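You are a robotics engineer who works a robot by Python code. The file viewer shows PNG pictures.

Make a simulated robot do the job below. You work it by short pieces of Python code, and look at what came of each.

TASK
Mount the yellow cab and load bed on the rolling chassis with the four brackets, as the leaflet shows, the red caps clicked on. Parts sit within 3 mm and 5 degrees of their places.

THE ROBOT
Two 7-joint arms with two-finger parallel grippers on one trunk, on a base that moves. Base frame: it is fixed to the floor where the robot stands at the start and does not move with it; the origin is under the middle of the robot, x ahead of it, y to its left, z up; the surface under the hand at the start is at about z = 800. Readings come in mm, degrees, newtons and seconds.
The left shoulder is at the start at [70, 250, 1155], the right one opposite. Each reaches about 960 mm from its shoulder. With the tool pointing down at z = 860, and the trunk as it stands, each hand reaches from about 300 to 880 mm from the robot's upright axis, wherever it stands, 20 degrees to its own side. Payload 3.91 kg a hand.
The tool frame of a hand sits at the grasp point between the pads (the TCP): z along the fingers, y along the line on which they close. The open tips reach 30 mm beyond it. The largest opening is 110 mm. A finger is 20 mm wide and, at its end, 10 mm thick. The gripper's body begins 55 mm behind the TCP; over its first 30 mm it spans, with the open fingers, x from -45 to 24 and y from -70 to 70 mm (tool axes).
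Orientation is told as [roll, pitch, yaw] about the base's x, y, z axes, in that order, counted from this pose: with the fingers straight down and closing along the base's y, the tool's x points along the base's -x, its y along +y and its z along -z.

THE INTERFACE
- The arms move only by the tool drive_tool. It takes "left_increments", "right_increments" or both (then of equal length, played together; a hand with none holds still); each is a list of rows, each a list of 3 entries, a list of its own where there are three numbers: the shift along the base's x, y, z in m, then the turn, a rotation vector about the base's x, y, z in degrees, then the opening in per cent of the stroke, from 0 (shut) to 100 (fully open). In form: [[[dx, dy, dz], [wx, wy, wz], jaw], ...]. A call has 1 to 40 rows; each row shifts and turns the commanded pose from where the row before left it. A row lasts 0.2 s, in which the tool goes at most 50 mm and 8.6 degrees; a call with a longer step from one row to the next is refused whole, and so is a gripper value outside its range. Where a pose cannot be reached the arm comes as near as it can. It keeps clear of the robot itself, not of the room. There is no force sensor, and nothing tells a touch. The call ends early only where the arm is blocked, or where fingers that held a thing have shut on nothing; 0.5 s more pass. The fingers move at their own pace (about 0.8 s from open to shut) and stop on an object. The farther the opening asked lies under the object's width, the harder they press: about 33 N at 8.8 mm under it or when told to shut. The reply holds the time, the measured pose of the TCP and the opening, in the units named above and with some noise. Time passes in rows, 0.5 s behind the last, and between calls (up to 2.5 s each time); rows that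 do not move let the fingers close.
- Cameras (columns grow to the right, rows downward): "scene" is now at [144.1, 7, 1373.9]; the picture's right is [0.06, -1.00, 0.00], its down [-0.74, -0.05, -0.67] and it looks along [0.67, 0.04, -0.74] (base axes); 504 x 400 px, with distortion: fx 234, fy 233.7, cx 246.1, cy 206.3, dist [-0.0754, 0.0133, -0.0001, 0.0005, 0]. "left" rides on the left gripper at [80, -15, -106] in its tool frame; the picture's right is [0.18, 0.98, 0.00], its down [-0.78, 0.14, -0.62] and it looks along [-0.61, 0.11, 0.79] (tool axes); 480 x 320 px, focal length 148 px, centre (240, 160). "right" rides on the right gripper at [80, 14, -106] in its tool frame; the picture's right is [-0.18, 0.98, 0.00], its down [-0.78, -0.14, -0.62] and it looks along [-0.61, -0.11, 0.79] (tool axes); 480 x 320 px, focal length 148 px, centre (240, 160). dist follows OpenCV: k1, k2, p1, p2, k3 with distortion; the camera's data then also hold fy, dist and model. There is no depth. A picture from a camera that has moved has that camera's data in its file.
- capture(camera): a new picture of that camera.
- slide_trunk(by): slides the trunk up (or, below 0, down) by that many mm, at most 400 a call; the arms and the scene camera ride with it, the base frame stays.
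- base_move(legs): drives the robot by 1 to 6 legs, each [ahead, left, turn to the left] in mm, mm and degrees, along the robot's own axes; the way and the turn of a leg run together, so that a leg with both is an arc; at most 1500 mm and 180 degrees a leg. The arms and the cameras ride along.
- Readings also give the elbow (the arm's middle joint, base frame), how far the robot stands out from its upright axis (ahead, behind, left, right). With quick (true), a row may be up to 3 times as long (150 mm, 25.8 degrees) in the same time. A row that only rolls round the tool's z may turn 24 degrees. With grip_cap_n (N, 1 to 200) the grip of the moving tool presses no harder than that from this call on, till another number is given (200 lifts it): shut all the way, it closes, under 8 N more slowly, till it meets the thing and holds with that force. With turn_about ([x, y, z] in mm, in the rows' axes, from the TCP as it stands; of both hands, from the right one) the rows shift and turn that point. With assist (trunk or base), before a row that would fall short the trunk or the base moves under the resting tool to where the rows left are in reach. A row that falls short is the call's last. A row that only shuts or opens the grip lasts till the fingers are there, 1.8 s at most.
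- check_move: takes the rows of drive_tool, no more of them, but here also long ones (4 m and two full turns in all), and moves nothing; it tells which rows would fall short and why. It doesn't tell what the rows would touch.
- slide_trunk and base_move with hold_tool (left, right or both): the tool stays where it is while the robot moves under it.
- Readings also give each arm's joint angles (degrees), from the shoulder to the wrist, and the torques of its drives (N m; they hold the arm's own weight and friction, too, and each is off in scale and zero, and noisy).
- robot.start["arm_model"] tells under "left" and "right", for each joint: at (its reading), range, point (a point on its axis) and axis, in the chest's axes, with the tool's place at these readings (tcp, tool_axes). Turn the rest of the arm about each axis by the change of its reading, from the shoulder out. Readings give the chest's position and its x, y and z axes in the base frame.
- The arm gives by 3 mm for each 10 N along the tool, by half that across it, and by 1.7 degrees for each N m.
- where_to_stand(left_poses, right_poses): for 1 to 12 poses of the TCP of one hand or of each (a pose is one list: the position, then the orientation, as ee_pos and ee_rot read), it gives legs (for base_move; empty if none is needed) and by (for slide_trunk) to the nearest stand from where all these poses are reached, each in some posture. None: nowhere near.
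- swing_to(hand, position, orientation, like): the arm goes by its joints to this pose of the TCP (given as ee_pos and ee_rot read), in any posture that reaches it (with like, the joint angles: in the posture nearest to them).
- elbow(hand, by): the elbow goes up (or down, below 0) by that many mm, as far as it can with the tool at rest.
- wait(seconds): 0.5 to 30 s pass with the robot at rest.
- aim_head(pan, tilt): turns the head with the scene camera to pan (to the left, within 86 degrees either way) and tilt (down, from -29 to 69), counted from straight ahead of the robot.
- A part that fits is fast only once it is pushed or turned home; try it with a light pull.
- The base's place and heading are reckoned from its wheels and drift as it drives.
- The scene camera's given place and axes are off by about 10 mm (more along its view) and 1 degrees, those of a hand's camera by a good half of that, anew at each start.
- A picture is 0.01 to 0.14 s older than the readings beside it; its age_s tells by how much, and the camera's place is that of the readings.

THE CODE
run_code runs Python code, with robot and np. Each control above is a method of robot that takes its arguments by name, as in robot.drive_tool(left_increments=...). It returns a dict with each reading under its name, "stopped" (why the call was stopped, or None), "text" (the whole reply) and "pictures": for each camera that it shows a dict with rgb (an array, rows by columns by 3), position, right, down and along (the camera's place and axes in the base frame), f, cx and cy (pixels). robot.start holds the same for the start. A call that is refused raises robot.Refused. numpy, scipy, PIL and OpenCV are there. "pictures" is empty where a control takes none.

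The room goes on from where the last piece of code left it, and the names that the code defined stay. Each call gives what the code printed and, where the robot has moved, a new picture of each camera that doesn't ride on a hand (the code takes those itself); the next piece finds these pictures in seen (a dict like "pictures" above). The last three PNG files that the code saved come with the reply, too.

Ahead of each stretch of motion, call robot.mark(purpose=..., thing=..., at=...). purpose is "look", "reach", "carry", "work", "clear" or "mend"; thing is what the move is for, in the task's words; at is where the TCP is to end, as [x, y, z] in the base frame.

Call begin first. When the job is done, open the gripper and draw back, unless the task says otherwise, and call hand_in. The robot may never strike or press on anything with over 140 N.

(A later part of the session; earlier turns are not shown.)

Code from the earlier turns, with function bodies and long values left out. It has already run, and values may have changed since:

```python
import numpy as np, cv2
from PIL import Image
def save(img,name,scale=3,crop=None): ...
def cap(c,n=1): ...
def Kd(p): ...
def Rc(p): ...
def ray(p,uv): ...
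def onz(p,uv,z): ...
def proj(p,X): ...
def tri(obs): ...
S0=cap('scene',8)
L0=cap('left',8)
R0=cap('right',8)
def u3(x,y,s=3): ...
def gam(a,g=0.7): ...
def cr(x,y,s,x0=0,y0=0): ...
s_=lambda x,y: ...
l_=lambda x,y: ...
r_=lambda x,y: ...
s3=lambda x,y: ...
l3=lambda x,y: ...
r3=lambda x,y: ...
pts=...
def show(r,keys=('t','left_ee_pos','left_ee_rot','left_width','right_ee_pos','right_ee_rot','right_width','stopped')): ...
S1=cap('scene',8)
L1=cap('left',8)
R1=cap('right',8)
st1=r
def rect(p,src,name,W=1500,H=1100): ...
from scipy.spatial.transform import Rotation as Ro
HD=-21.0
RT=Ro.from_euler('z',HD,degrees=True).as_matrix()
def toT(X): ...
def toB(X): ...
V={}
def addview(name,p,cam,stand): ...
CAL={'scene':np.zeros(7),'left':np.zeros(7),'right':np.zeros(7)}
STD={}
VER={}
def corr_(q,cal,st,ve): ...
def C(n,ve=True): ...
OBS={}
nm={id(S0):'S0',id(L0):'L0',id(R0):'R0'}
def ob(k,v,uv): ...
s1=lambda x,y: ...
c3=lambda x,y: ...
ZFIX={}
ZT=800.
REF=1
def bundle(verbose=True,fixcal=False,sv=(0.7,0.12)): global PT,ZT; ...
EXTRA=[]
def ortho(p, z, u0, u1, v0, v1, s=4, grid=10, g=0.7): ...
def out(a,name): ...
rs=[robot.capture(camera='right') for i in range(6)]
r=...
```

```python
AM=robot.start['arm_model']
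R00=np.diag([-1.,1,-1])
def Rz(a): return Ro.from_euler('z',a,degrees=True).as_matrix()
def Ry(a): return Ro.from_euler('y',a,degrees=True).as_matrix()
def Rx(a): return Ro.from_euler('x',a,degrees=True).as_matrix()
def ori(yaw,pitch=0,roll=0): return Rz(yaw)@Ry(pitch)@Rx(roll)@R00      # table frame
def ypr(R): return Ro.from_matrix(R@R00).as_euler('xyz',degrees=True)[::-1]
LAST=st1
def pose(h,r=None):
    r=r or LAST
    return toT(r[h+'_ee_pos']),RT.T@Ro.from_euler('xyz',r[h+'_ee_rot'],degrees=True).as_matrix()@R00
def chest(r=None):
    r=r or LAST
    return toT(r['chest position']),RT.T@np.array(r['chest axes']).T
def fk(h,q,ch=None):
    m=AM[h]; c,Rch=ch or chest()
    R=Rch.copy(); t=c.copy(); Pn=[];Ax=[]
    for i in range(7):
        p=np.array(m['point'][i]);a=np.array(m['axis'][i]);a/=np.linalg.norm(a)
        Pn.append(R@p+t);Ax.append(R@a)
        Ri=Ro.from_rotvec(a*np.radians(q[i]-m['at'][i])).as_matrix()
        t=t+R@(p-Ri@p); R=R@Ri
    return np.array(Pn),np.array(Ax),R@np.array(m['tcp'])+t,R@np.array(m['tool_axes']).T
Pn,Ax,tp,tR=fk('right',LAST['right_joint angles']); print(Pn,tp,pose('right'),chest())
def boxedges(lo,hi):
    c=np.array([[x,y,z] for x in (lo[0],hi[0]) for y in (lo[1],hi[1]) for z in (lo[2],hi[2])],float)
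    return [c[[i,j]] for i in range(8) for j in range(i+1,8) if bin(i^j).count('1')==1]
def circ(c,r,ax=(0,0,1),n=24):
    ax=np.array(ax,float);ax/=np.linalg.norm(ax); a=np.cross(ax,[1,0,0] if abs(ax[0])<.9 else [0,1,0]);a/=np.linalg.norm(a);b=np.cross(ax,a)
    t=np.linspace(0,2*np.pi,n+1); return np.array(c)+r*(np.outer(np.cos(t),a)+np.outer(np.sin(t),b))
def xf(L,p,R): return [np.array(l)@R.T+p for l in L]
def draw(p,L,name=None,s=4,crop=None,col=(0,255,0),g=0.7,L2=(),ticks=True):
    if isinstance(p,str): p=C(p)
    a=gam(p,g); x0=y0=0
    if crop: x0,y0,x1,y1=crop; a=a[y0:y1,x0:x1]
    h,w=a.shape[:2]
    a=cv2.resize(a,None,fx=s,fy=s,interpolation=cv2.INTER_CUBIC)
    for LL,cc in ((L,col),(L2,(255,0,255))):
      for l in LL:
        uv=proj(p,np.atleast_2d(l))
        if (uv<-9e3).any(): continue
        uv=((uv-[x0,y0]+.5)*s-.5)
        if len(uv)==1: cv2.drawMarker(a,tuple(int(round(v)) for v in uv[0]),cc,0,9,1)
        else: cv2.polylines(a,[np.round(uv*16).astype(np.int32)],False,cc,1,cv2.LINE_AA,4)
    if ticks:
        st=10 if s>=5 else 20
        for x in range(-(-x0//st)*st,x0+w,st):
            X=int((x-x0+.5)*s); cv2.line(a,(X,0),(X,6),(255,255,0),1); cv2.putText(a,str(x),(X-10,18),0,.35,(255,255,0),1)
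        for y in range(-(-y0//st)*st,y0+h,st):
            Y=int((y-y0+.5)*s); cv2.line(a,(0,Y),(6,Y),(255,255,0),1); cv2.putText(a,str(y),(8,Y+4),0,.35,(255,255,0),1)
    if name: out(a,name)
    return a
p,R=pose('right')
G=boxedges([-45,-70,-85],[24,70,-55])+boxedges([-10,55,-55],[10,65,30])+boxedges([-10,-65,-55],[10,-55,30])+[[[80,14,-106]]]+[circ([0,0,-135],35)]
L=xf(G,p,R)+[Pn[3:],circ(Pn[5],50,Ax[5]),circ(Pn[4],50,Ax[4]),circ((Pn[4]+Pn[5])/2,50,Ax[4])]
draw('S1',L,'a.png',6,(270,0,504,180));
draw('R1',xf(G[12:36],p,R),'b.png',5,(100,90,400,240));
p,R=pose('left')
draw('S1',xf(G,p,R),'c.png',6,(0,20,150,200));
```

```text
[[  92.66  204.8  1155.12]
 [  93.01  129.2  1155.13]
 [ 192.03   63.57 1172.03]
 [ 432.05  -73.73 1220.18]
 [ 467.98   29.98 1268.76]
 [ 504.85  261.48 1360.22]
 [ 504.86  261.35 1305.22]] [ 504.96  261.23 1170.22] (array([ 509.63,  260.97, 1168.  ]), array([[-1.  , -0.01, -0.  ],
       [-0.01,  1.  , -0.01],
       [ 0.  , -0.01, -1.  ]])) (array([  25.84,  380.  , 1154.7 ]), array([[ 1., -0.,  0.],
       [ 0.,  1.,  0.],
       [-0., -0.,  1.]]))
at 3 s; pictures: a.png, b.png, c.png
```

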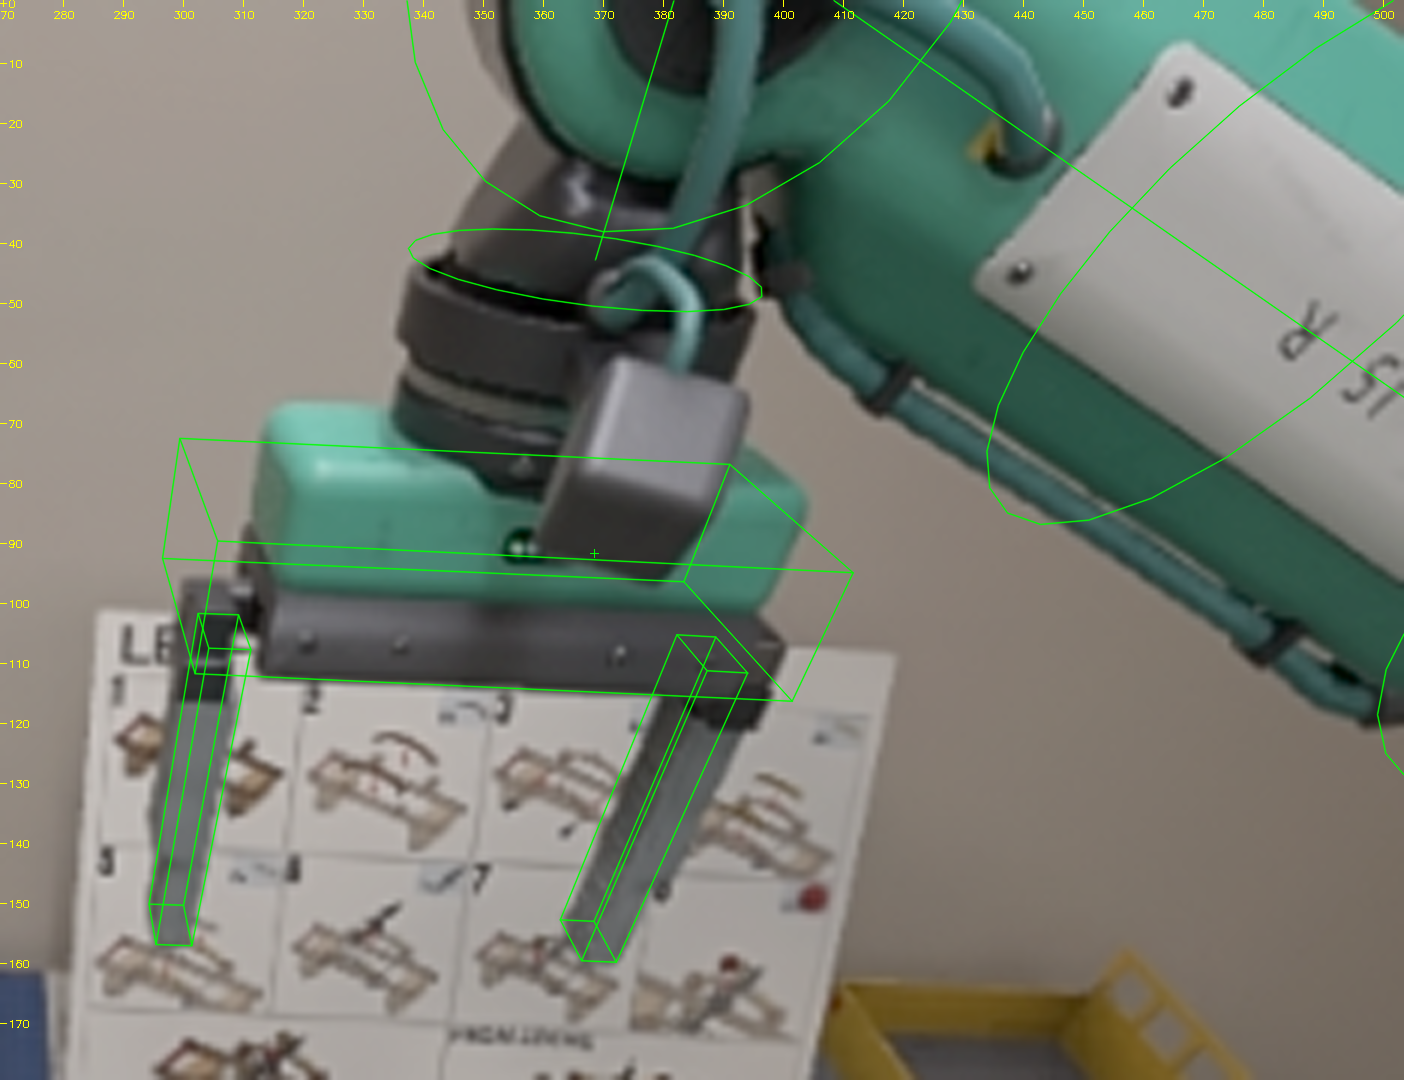

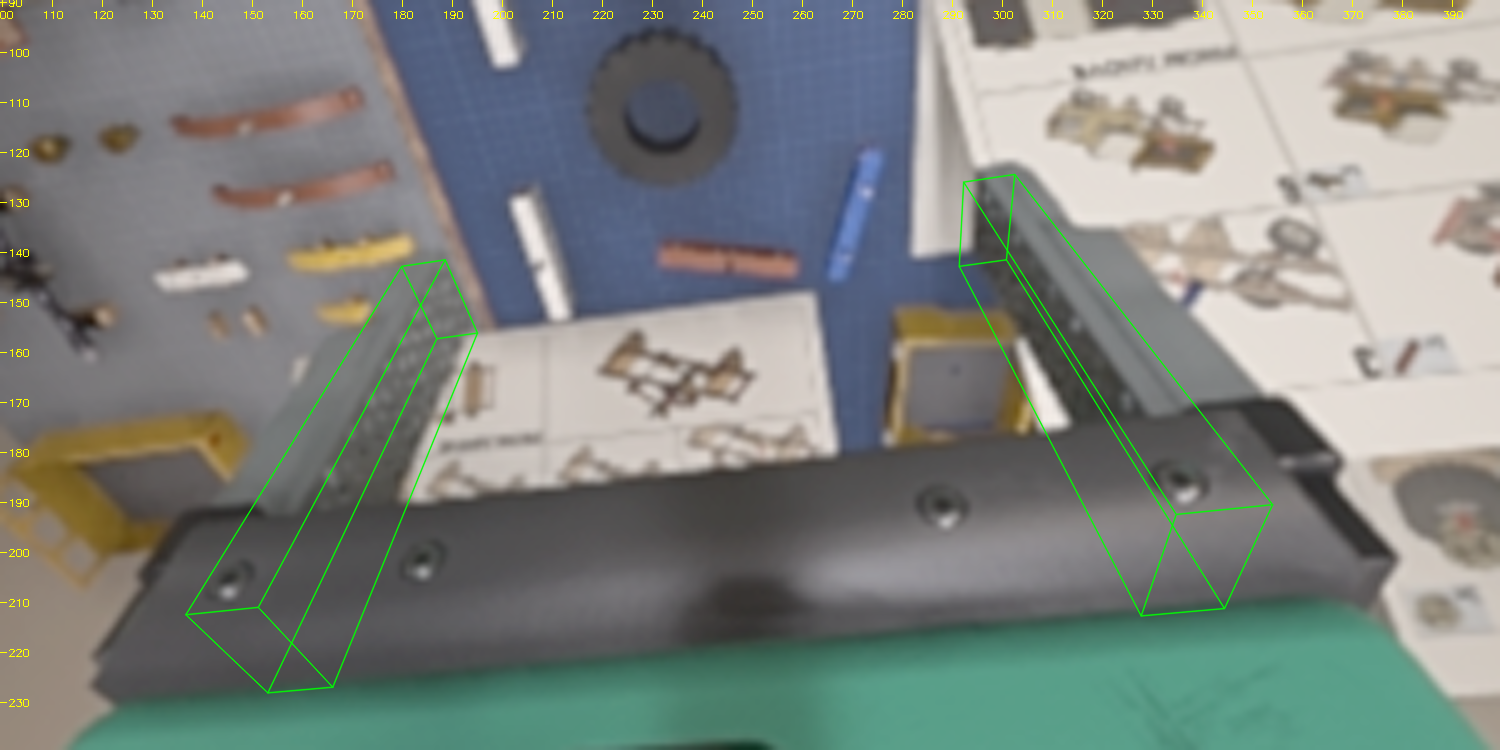

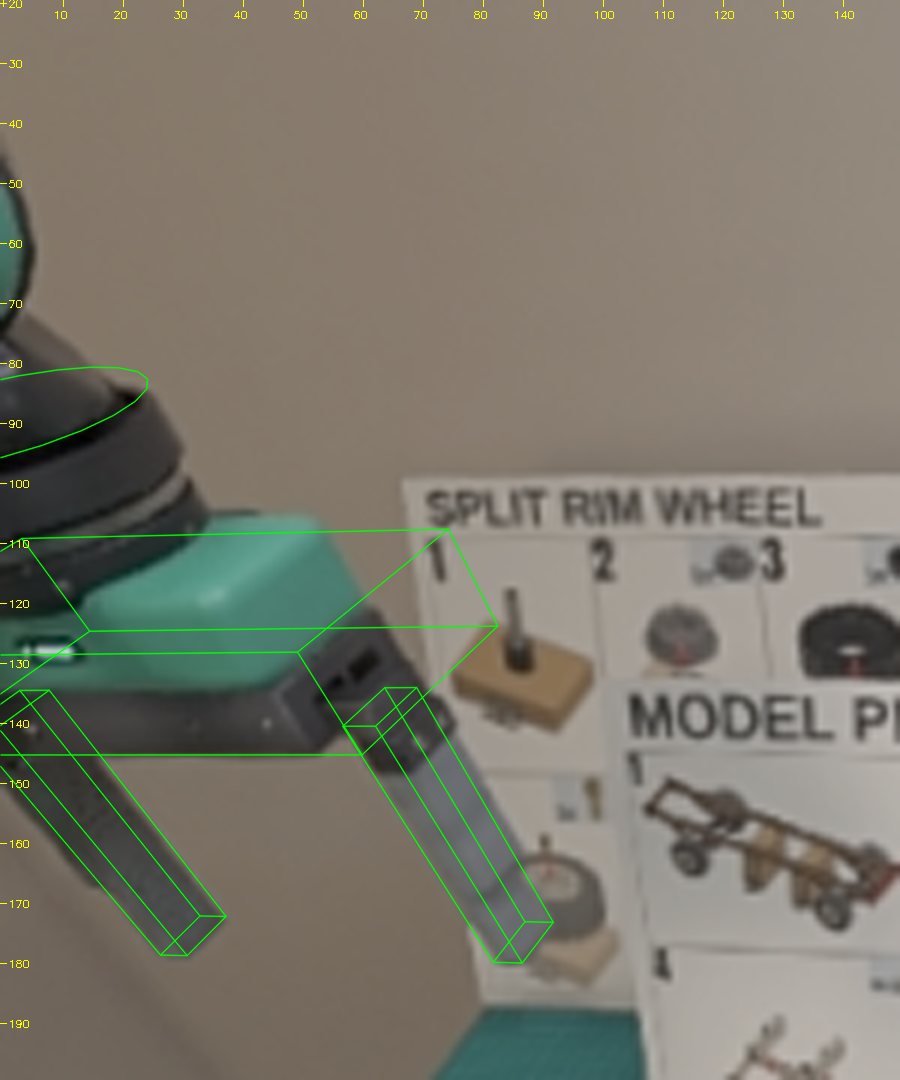

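```python
from scipy.spatial.transform import Slerp
CMD={h:pose(h) for h in ('left','right')}
JAW={'left':110.,'right':110.}
def mkrows(h,wps,start=None,jaw0=None,vs=40.,ws=8.,roll=20.,ease=True):
    """wps: list of (pos,R,jaw[,step]) in the table frame"""
    p,R=start or CMD[h]; j=JAW[h] if jaw0 is None else jaw0
    rows=[];poses=[]
    for w in wps:
        p1=p if w[0] is None else np.array(w[0],float); R1=R if w[1] is None else w[1]; j1=j if w[2] is None else w[2]
        v=w[3] if len(w)>3 else vs
        d=p1-p; rv=np.degrees(Ro.from_matrix(R1@R.T).as_rotvec())
        n=max(1,int(np.ceil(np.linalg.norm(d)/v-1e-6)),int(np.ceil(np.linalg.norm(rv)/ws-1e-6)))
        for i in range(n):
            rows.append([[float(a) for a in toB(d/n)/1000],[float(a) for a in toB(rv/n)],float(np.clip(j1/1.1,0,100))])
            poses.append((p+d*(i+1)/n,Ro.from_rotvec(np.radians(rv*(i+1)/n)).as_matrix()@R,j1))
        p,R,j=p1,R1,j1
    return rows,poses
def rep(h,r=None):
    r=r or LAST; p,R=pose(h,r)
    print(h,'t',r['t'],'pos',p,'ypr',ypr(R),'w',r[h+'_width'],'| cmd-meas',CMD[h][0]-p,'| stopped',r['stopped'])
    print('   q',r[h+'_joint angles'],'tau',r[h+'_joint torques'],'elbow',toT(r[h+'_elbow']),'chest',chest(r)[0])
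HIST=[]
def go(h,wps,vs=40.,**kw):
    global LAST
    rows,poses=mkrows(h,wps,vs=vs)
    r=robot.drive_tool(**{h+'_increments':rows},**kw)
    LAST=r; CMD[h]=poses[-1][:2]; JAW[h]=poses[-1][2]
    HIST.append((h,CMD[h],{k:v for k,v in r.items() if k!='pictures'}))
    rep(h)
    if r['stopped']: print(r['text']); CMD[h]=pose(h)
    return r
def mark(purpose,thing,at): robot.mark(purpose=purpose,thing=thing,at=[float(round(a)) for a in toB(at)])
STAND=1
def snap(name,cam,n=6):
    q=addview(name,cap(cam,n),cam,STAND); q['rd']={k:v for k,v in LAST.items() if k!='pictures'}
    return q
def ik(h,p,R,q0,ch=None,it=30):
    q=np.array(q0,float); rg=np.array(AM[h]['range'])
    for k in range(it):
        Pn,Ax,tp,tR=fk(h,q,ch)
        e=np.r_[p-tp,200*Ro.from_matrix(R@tR.T).as_rotvec()]
        if np.linalg.norm(e)<.2: break
        J=np.vstack([np.cross(Ax,tp-Pn).T,200*Ax.T])
        for _ in range(2):
            dq=np.degrees(J.T@np.linalg.solve(J@J.T+25*np.eye(6),e))
            bad=((q<=rg[:,0]+1e-6)&(dq<0))|((q>=rg[:,1]-1e-6)&(dq>0))
            if not bad.any(): break
            J[:,bad]=0
        q=np.clip(q+dq*min(1,15/np.abs(dq).max()),rg[:,0],rg[:,1])
    return q,np.linalg.norm(e)
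def quad(a,b,c,st=6):
    a,b,c=map(lambda x:np.array(x,float),(a,b,c))
    s=np.linspace(0,1,int(np.linalg.norm(b-a)/st)+2);t=np.linspace(0,1,int(np.linalg.norm(c-a)/st)+2)
    return (a+s[:,None,None]*(b-a)+t[None,:,None]*(c-a)).reshape(-1,3)
OBST={'leaf1':quad([531,382,804],[679,381,1068],[538,800,804]),'leaf2':quad([744,307,804],[893,306,1068],[746,-114,804]),'leaf3':quad([735,605,804],[883,603,1068],[737,1030,804]),
 'wall':quad([925,-600,800],[925,900,800],[925,-600,1500],12)}
def dbox(X,lo,hi):
    d=np.maximum(np.array(lo)-X,X-np.array(hi)); return np.linalg.norm(np.maximum(d,0),axis=1)+np.minimum(d.max(1),0)
def dseg(X,a,b):
    t=np.clip((X-a)@(b-a)/((b-a)@(b-a)),0,1); return np.linalg.norm(X-a-t[:,None]*(b-a),axis=1)
def clear(h,p,R,jaw,q=None,ch=None,load=None,obst=None):
    res={}
    sg=1 if h=='right' else -1
    for k,X in (obst or OBST).items():
        Y=(X-p)@R; Ya=Y.copy(); Ya[:,1]=abs(Ya[:,1])
        d={'fing':min(dbox(Ya,[-10,jaw/2,-55],[10,jaw/2+10,30]).min(),dbox(Ya,[-11,jaw/2,-55],[11,jaw/2+15,5]).min()),'body':dbox(Y,[-45,-68,-106],[26,68,-55]).min(),
           'cam':dseg(Y,np.array([84,15*sg,-112]),np.array([95,17*sg,-126])).min()-20,'mount':dseg(Y,np.array([30,10*sg,-130]),np.array([90,17*sg,-135])).min()-16,
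           'wrist':dseg(Y,np.array([0,0,-115.]),np.array([0,0,-190.])).min()-38}
        if q is not None:
            Pn,Ax,tp,tR=fk(h,q,ch); Pn=Pn+(p-tp)
            d['j6']=dseg(X,Pn[5]-Ax[5]*15,Pn[5]+Ax[5]*15).min()-42
            d['fore']=dseg(X,Pn[3],Pn[5]+Ax[4]*0+(Pn[3]-Pn[5])*.12).min()-52; d['up']=dseg(X,Pn[1],Pn[3]).min()-70
        if load is not None: d['load']=dbox(Y,*load).min()
        m=min(d,key=d.get); res[k]=(round(float(d[m])),m)
    return res
def sim(h,wps,q0=None,ch=None,start=None,load=None,jaw0=None,vb=False):
    rows,poses=mkrows(h,wps,start=start,jaw0=jaw0,vs=20,ws=5); q=np.array(LAST[h+'_joint angles'] if q0 is None else q0); best={}
    for i,(p,R,j) in enumerate(poses):
        q,e=ik(h,p,R,q,ch)
        if e>3: print('ik short',i,round(e))
        c=clear(h,p,R,j,q,ch,load)
        if vb: print(p,c)
        for k in c:
            if k not in best or c[k][0]<best[k][0]: best[k]=c[k]+(i,)
    print('q',q.round(),'elbow',fk(h,q,ch)[0][3].round(),len(poses),best); return q
def chk(h,wps):
    rows,_=mkrows(h,wps); r=robot.check_move(**{h+'_increments':rows}); print(len(rows),r['text']); return r
wp=[([600,240,1030],ori(-50),45),([701,247,890],ori(-103),45),([701,247,834],None,45)]
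sim('right',wp); r=chk('right',wp); print(r.keys())
print(onz(C('S1'),c3(815,487),800),onz(C('S0'),c3(765,447),800),onz(C('S0'),c3(1185,548),800))
```

```text
q [  76.   26.  -87.   76. -102.   84.  -27.] elbow [ 452.  -24. 1066.] 25 {'leaf1': (21, 'cam', 17), 'leaf2': (10, 'fing', 24), 'leaf3': (258, 'cam', 24), 'wall': (152, 'body', 21)}
16 every row is in reach
dict_keys(['stopped', 'text', 'every row is in reach', 'pictures'])
[941.5  327.88 800.  ] [940.28 371.61 800.  ] [ 955.25 -194.91  800.  ]
at 3 s; pictures: scene
```

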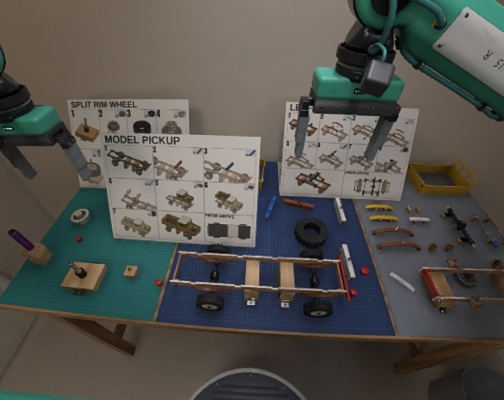

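```python
OBST['wall']=quad([938,-600,800],[938,900,800],[938,-600,1500],12)
mark('reach','brown bracket',[701,247,834])
go('right',[([595,228,1020],ori(-50),34)])
snap('R2','right'); snap('S2','scene')
sim('right',[([698,243,895],ori(-103),34)])
go('right',[([698,243,895],ori(-103),34)])
snap('R3','right'); snap('S3','scene')
draw('R2',[],'a.png',3);draw('R3',[],'b.png',3);draw('S3',[],'c.png',3);
```

```text
right t 5.3 pos [ 595.24  227.96 1022.8 ] ypr [-50.2   0.1   0. ] w 33.6 | cmd-meas [-0.24  0.04 -2.8 ] | stopped None
   q [94.9, 37.9, -87.5, 102.9, -85.1, 94.4, -64.3] tau [23.38, -1.98, 10.76, 0.27, -0.05, -0.08, -0.15] elbow [ 420.9   -96.68 1184.2 ] chest [  25.62  379.17 1155.2 ]
q [ 85.  27. -93.  79. -93.  84. -25.] elbow [ 457.  -36. 1123.] 11 {'leaf1': (28, 'cam', 6), 'leaf2': (46, 'fing', 10), 'leaf3': (272, 'cam', 10), 'wall': (168, 'body', 10)}
right t 7.2 pos [695.3  242.16 894.5 ] ypr [-102.8   -0.4    0.1] w 33.6 | cmd-meas [2.7  0.84 0.5 ] | stopped None
   q [85.5, 28.1, -93.0, 80.8, -93.6, 84.3, -23.9] tau [27.12, -0.83, 10.74, 1.33, -0.15, -0.29, -0.11] elbow [ 455.04  -40.52 1123.7 ] chest [  25.87  379.37 1155.9 ]
at 7 s; pictures: scene, a.png, b.png, c.png
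```

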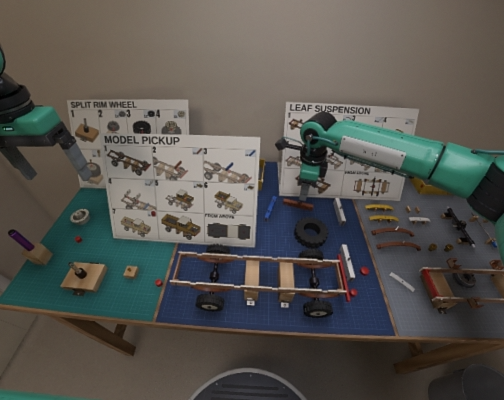

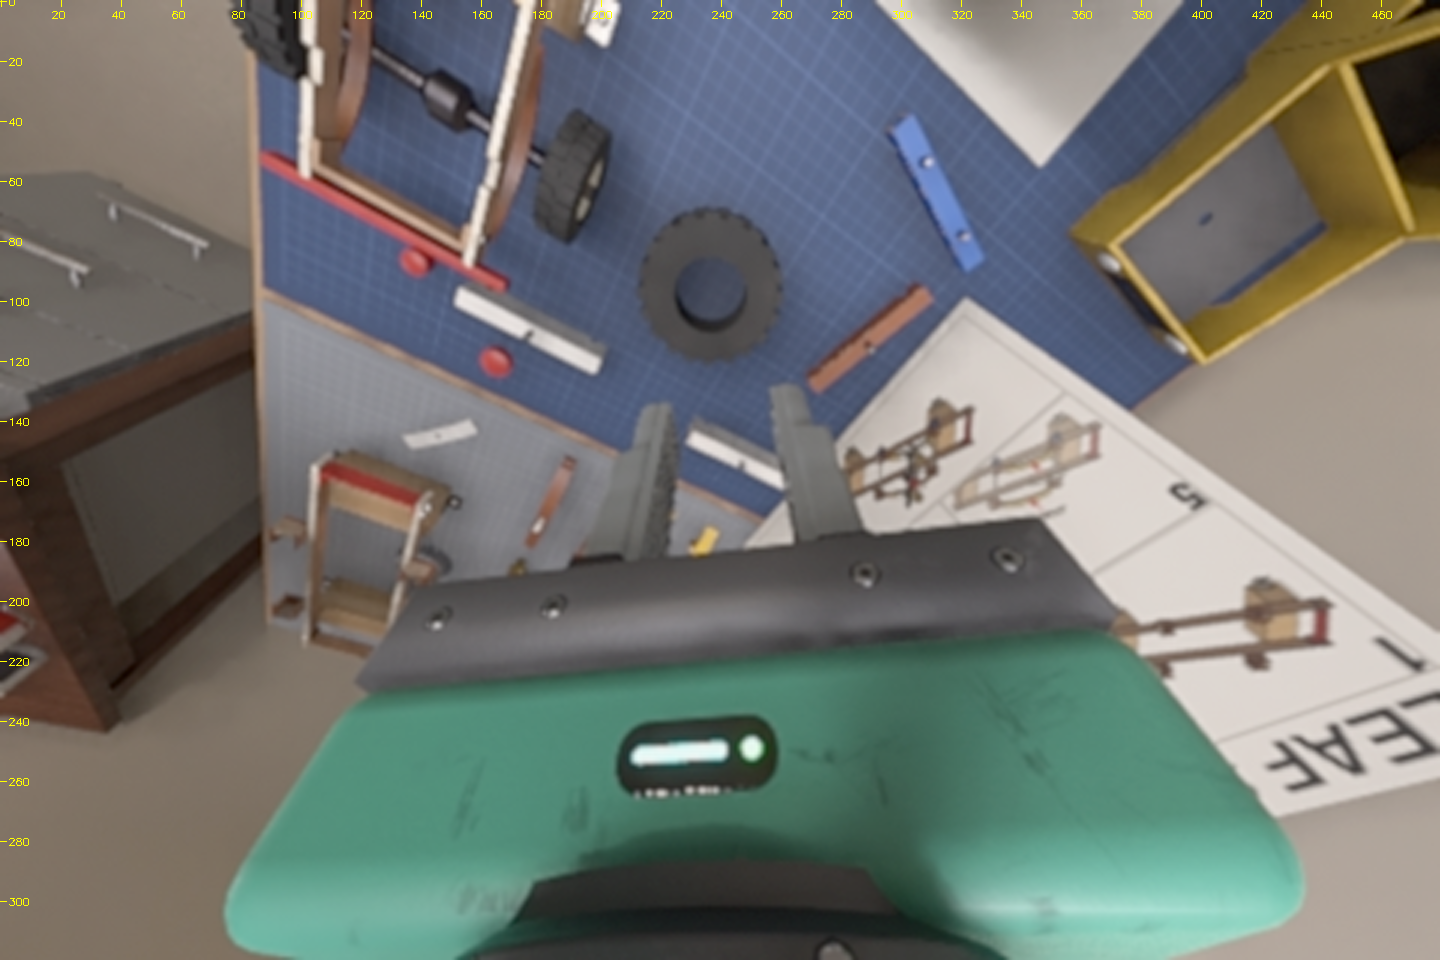

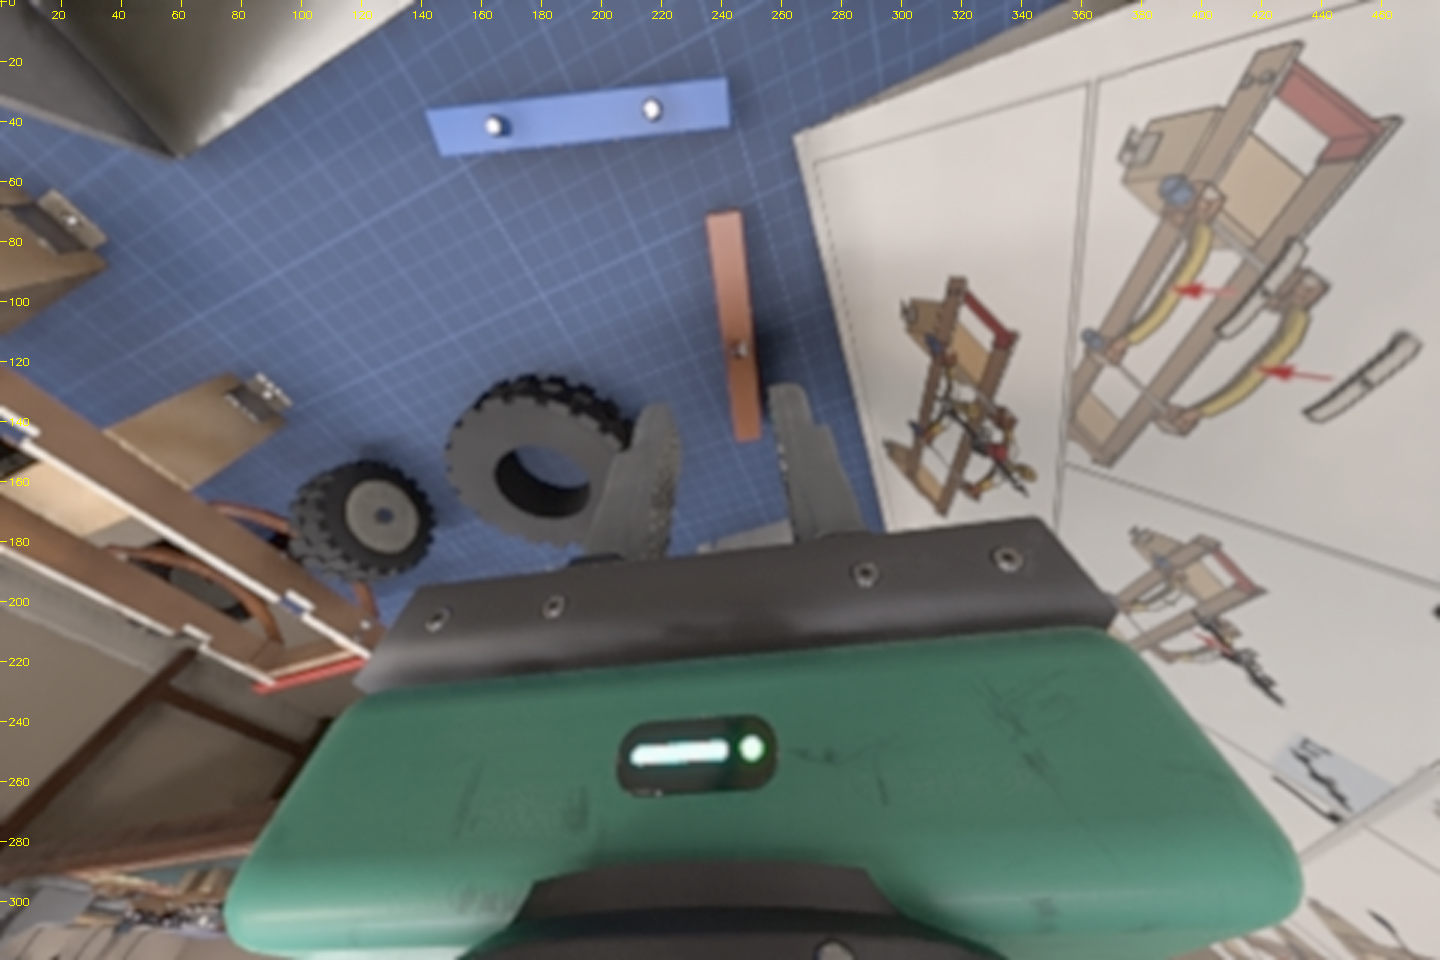

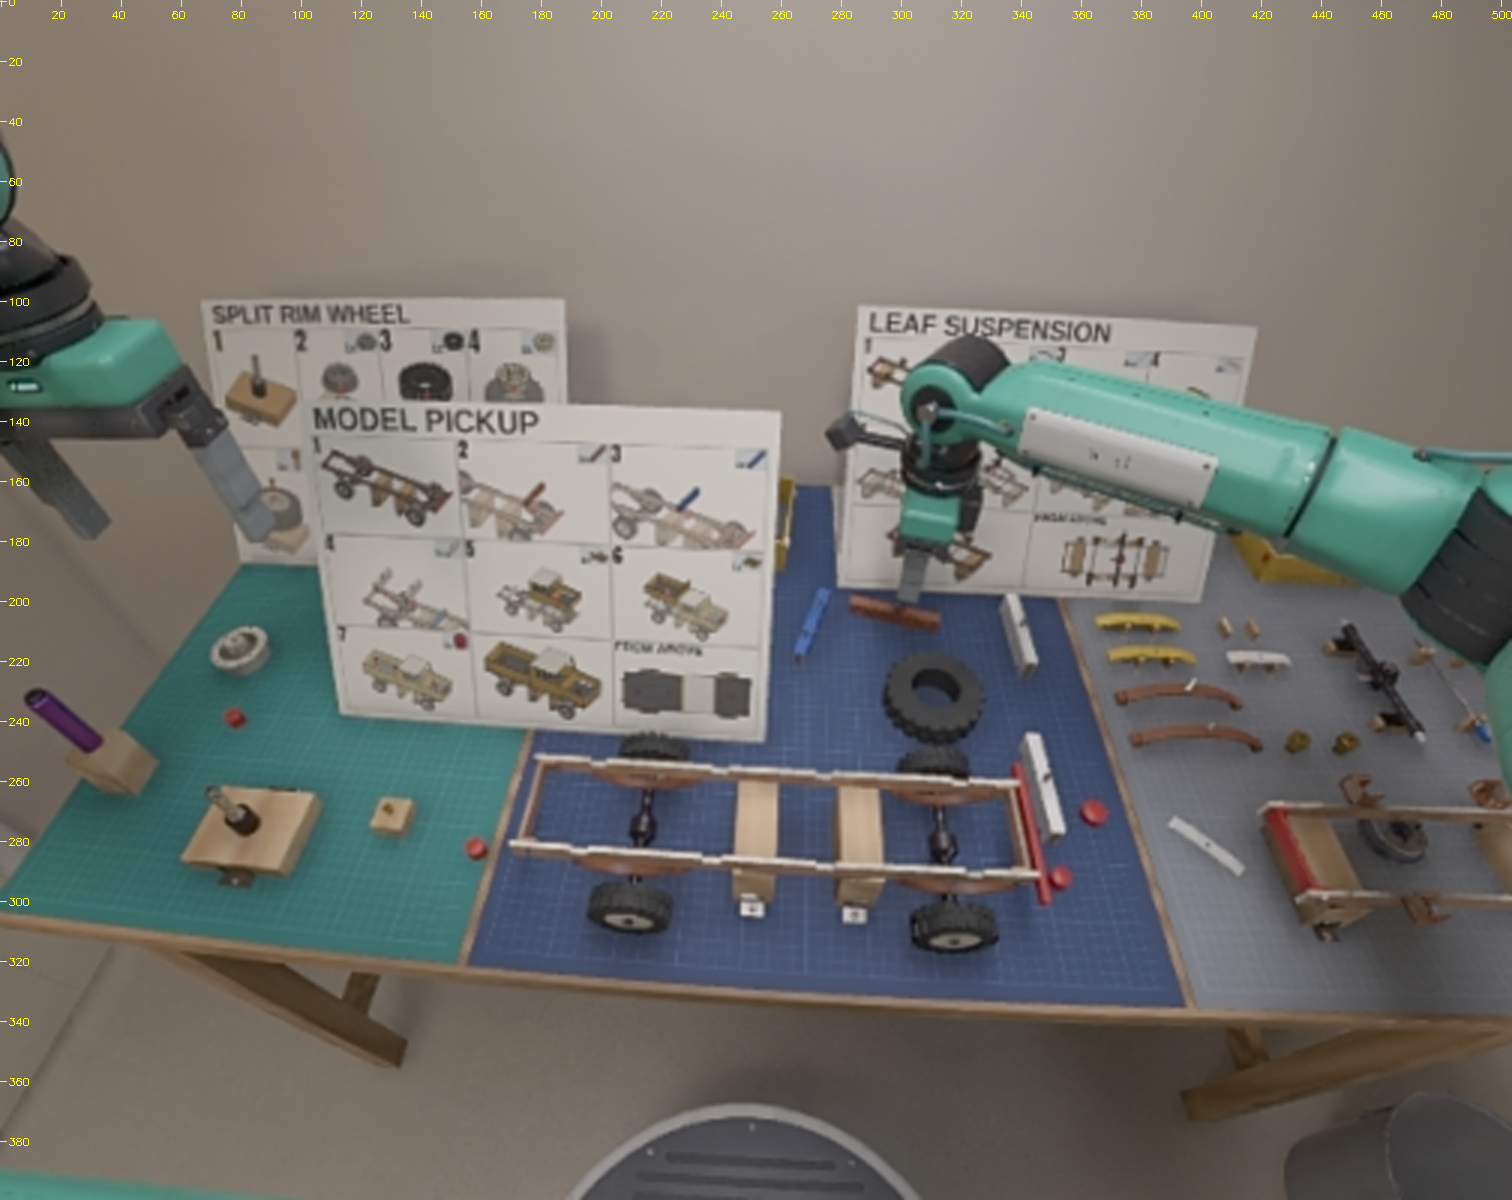

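```python
draw('R3',[],'a.png',9,(130,15,290,160));draw('R2',[],'b.png',9,(255,0,425,140));draw('R2',[],'c.png',9,(80,0,250,160));
```

```text
at 7 s; pictures: a.png, b.png, c.png
```

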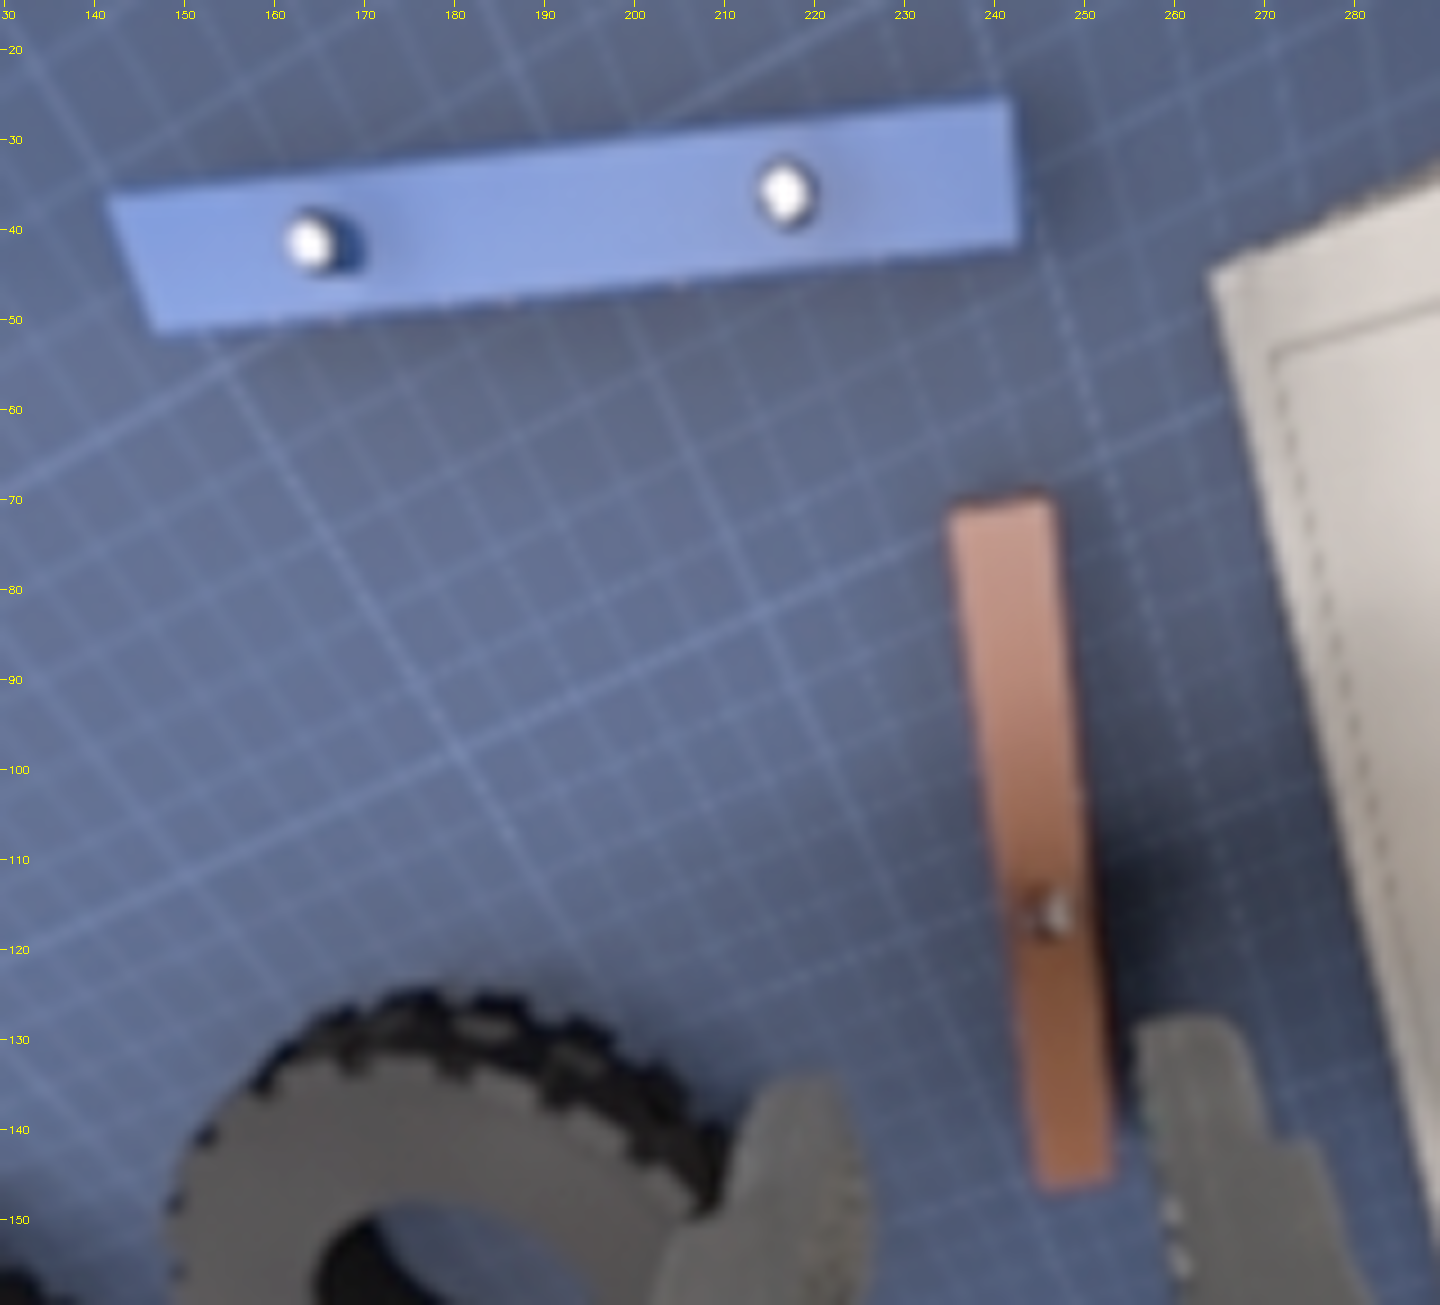

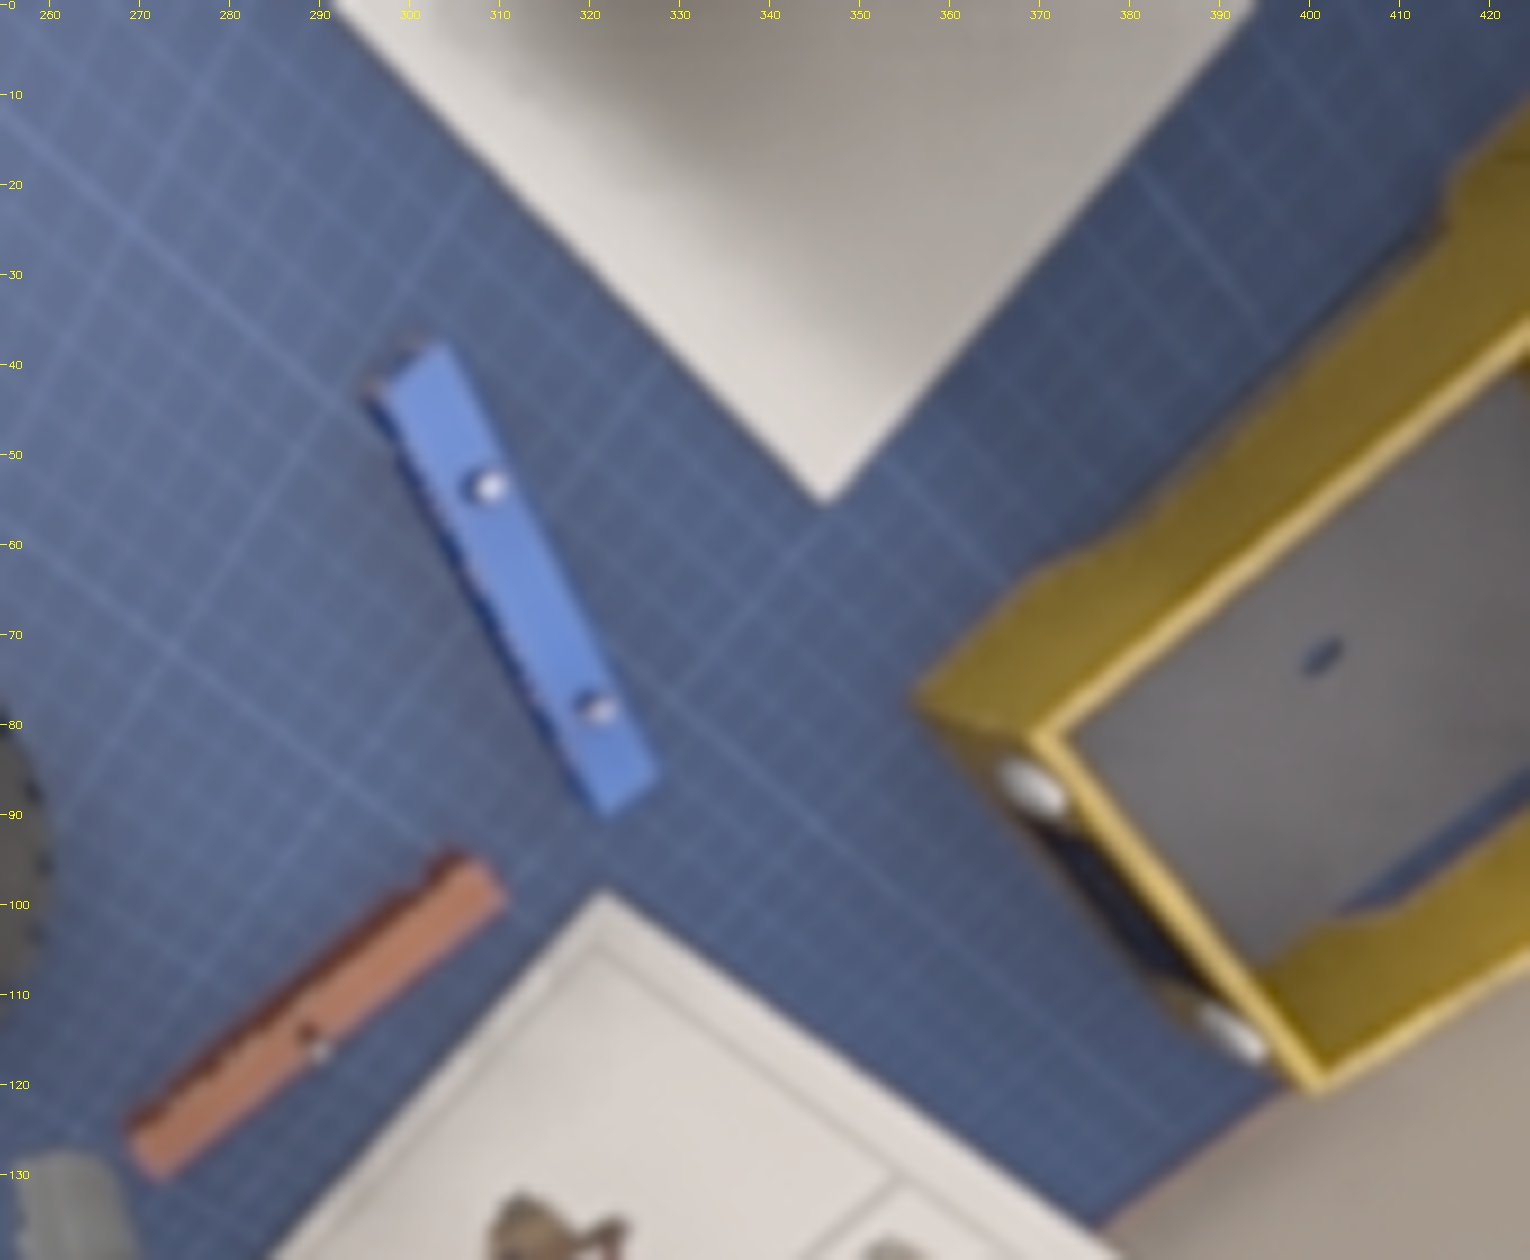

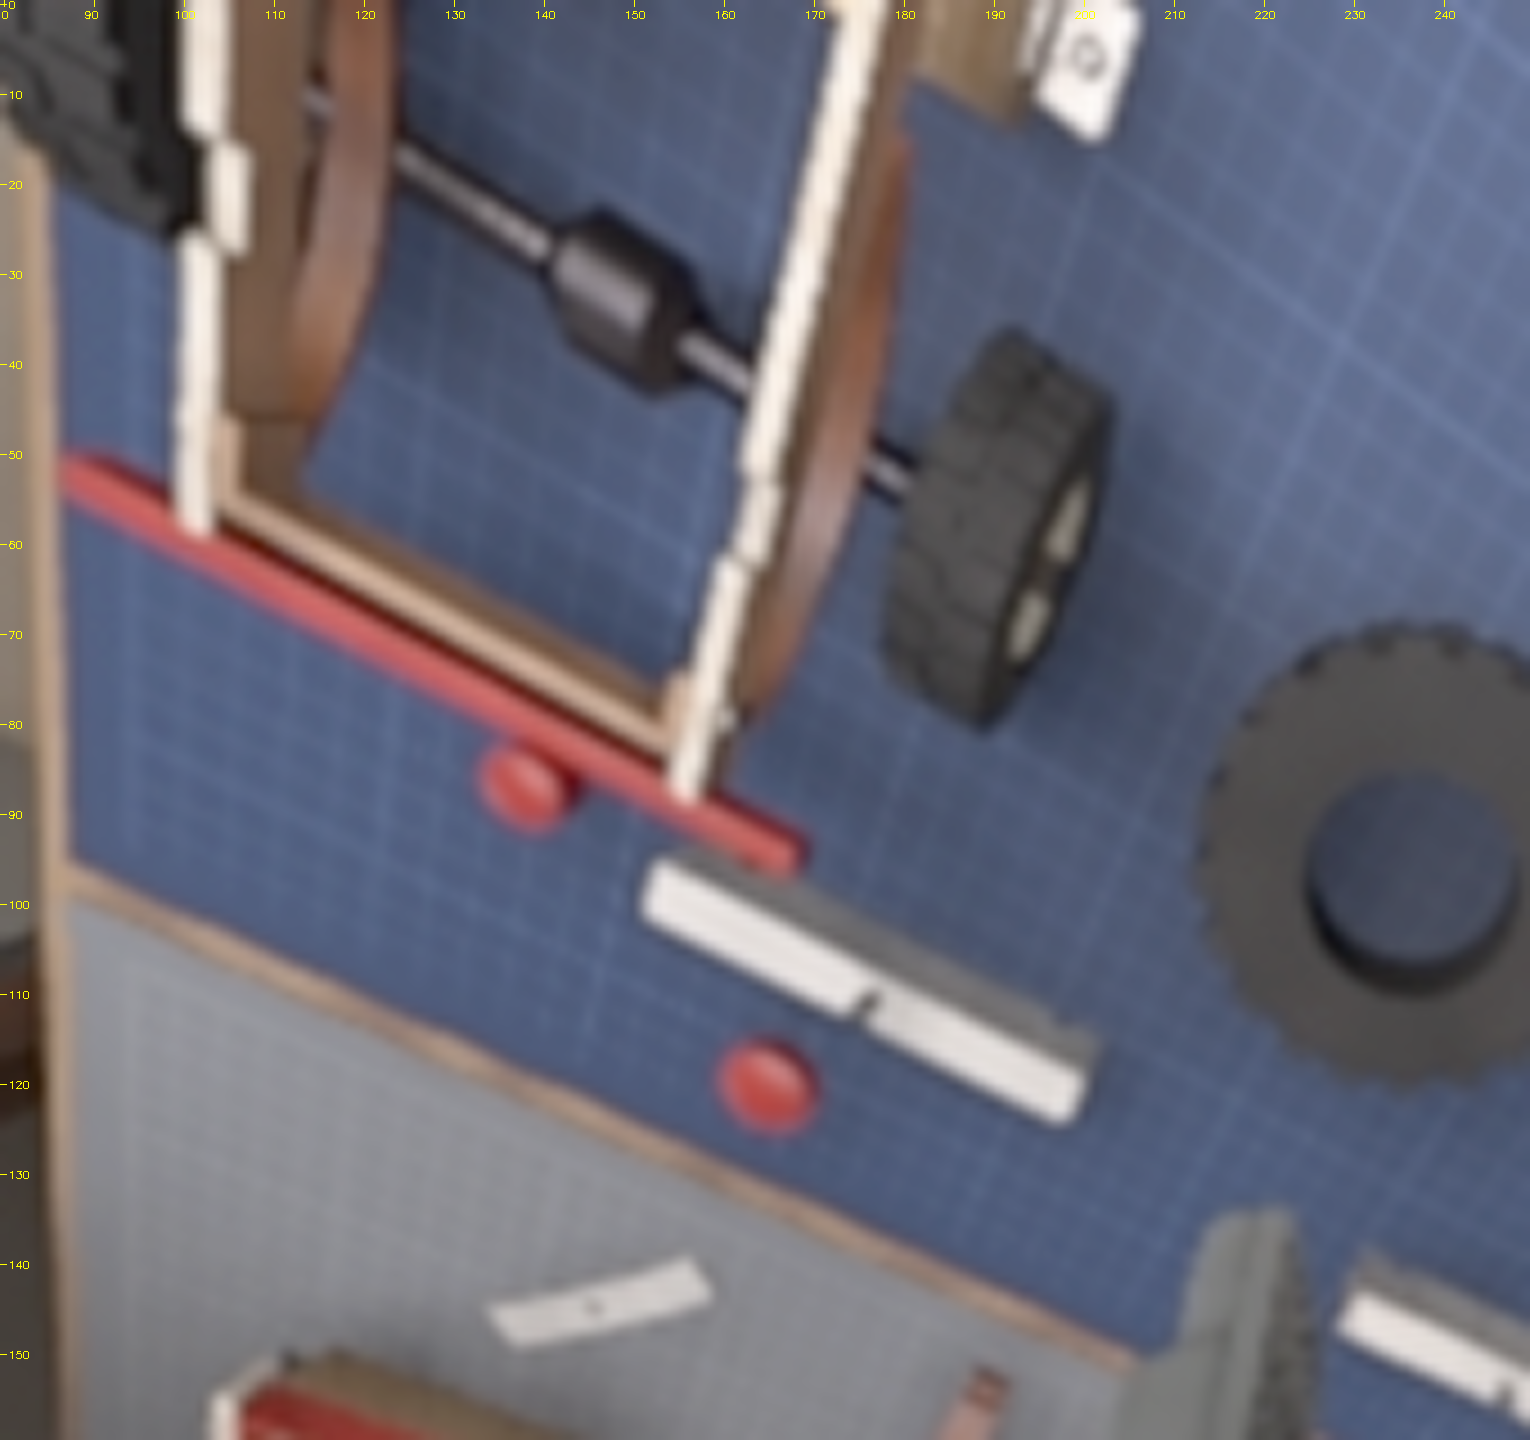

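```python
def obs(v,s,x0,y0,**kw):
    for k,(x,y) in kw.items(): ob(k,v,cr(x,y,s,x0,y0))
obs('R3',9,130,15,bl1=(103,194),bl2=(152,335),bl3=(1020,245),bl4=(1012,95),blp1=(309,242),blp2=(784,193),l2BL=(1208,272),br1=(948,510),br2=(1054,495),br3=(1117,1182),br4=(1033,1192),brpin=(1056,914))
obs('R2',9,255,0,bl1=(443,341),bl2=(382,391),bl3=(607,822),bl4=(663,775),blp1=(492,486),blp2=(603,710),l2BL=(603,887),br1=(477,855),br2=(511,901),br3=(160,1186),br4=(126,1141),brpin=(319,1050),foot=(826,508),cabTN=(1028,733),cabTF=(1317,1096),cabBN=(908,698),cabhole=(1323,656))
obs('R2',9,80,0,nf=(195,538),ff=(684,802),capA=(523,790),capB=(767,1088),w1pin=(857,1018),screw=(1087,58))
obs('R3',3,0,0,screw=(270,388))
obs('S0',12,205,115,foot=(305,737),cabTN=(415,560),cabTF=(592,372),cabBN=(412,672),cabhole=(360,513),brpin=(689,843))
obs('R1',5,100,90,foot=(913,258),cabhole=(955,369),blp1=(866,191))
del OBS['capC']['R0']; del OBS['l3TR']['S0']; del OBS['brpin']['R0']
bundle()
out(np.hstack([ortho(n,800,300,900,50,400,1.5,50,1) for n in ['R1','R2','R3']]),'a.png')
for k in PT: print(k,PT[k])
```

```text
scene [-5.36 -0.07  9.72  0.32  0.73  0.55 -0.09] +- [2.77 3.07 5.03 0.24 0.25 0.25 0.6 ]
left [ 1.87 -0.02  0.62  0.13  0.08  0.22  0.2 ] +- [3.01 2.91 3.79 0.27 0.27 0.26 0.58]
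right [-0.14  1.76 -1.82 -0.11  0.21 -0.82  0.12] +- [1.49 2.27 3.25 0.23 0.22 0.25 0.52]
stands {0: array([ 0.59, -4.28, -0.15,  0.04,  0.  , -0.13])} ZT 795.24 3.8669466220050204
L0 16 med 0.49 [-0.15  0.38 -0.28  0.09  0.05  0.04] []
L1 9 med 0.29 [-0.   -0.35  0.27 -0.09 -0.01 -0.05] []
R0 18 med 0.40 [ 0.07 -0.17 -0.16 -0.03 -0.02 -0.05] []
R1 19 med 0.29 [-0.03 -0.03  0.2  -0.01  0.03  0.09] [('bedtop2', np.float64(1.7)), ('bg', np.float64(1.3))]
R2 23 med 0.21 [ 0.11  0.27 -0.15  0.03 -0.02 -0.09] []
R3 13 med 0.10 [-0.11 -0.17  0.15 -0.02  0.01  0.08] []
S0 30 med 0.32 [ 0.08 -0.22  0.14  0.01 -0.01 -0.03] []
S1 26 med 0.34 [ 0.02  0.28 -0.16 -0.01  0.    0.01] []
nf [387.61 181.8  871.13]
ff [463.93 180.87 870.65]
nr [393.03 579.55 865.01]
fr [469.35 576.93 866.66]
capB [474.27  90.84 806.51]
capA [411.85 136.99 810.44]
capC [413.59 626.27 807.29]
capD [530.36 912.35 803.91]
leafBR [536.   384.4  804.16]
leafBL [542.27 805.95 800.85]
leafTL [ 682.15  793.2  1066.75]
l2TL [ 899.85  306.05 1063.12]
l2BL [748.68 307.48 802.6 ]
brpin [706.82 248.78 825.22]
w2pin [676.1  117.96 834.91]
w1pin [493.95 135.97 833.68]
l3TL [ 909.44 1038.41 1061.22]
bedtop [ 923.6  -386.61  871.97]
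bedtop2 [ 797.76 -386.48  872.58]
leafTR [ 683.57  382.88 1064.53]
l3TR [ 870.05  604.55 1076.59]
l2TR [ 898.79 -114.73 1063.18]
l2BR [ 752.77 -116.48  801.79]
gb [324.59 613.26 795.24]
bg [317.11  54.   795.22]
valve [437.65 708.5  819.52]
tabNL [ 324.45 1041.83  795.24]
bl1 [639.42 358.98 816.73]
bl2 [634.97 347.73 816.12]
bl3 [728.82 317.93 818.27]
bl4 [732.42 329.67 817.3 ]
blp1 [660.18 346.25 824.84]
blp2 [707.81 331.1  824.67]
br1 [711.43 297.95 814.82]
br2 [723.99 294.86 817.56]
br3 [699.43 198.86 816.62]
br4 [685.51 202.74 816.17]
foot [725.36 379.86 808.84]
cabTN [768.31 366.43 848.96]
cabTF [897.26 356.91 844.84]
cabBN [775.33 369.04 800.51]
cabhole [836.59 415.51 809.5 ]
screw [475.74 308.77 797.53]
at 7 s; pictures: a.png
```

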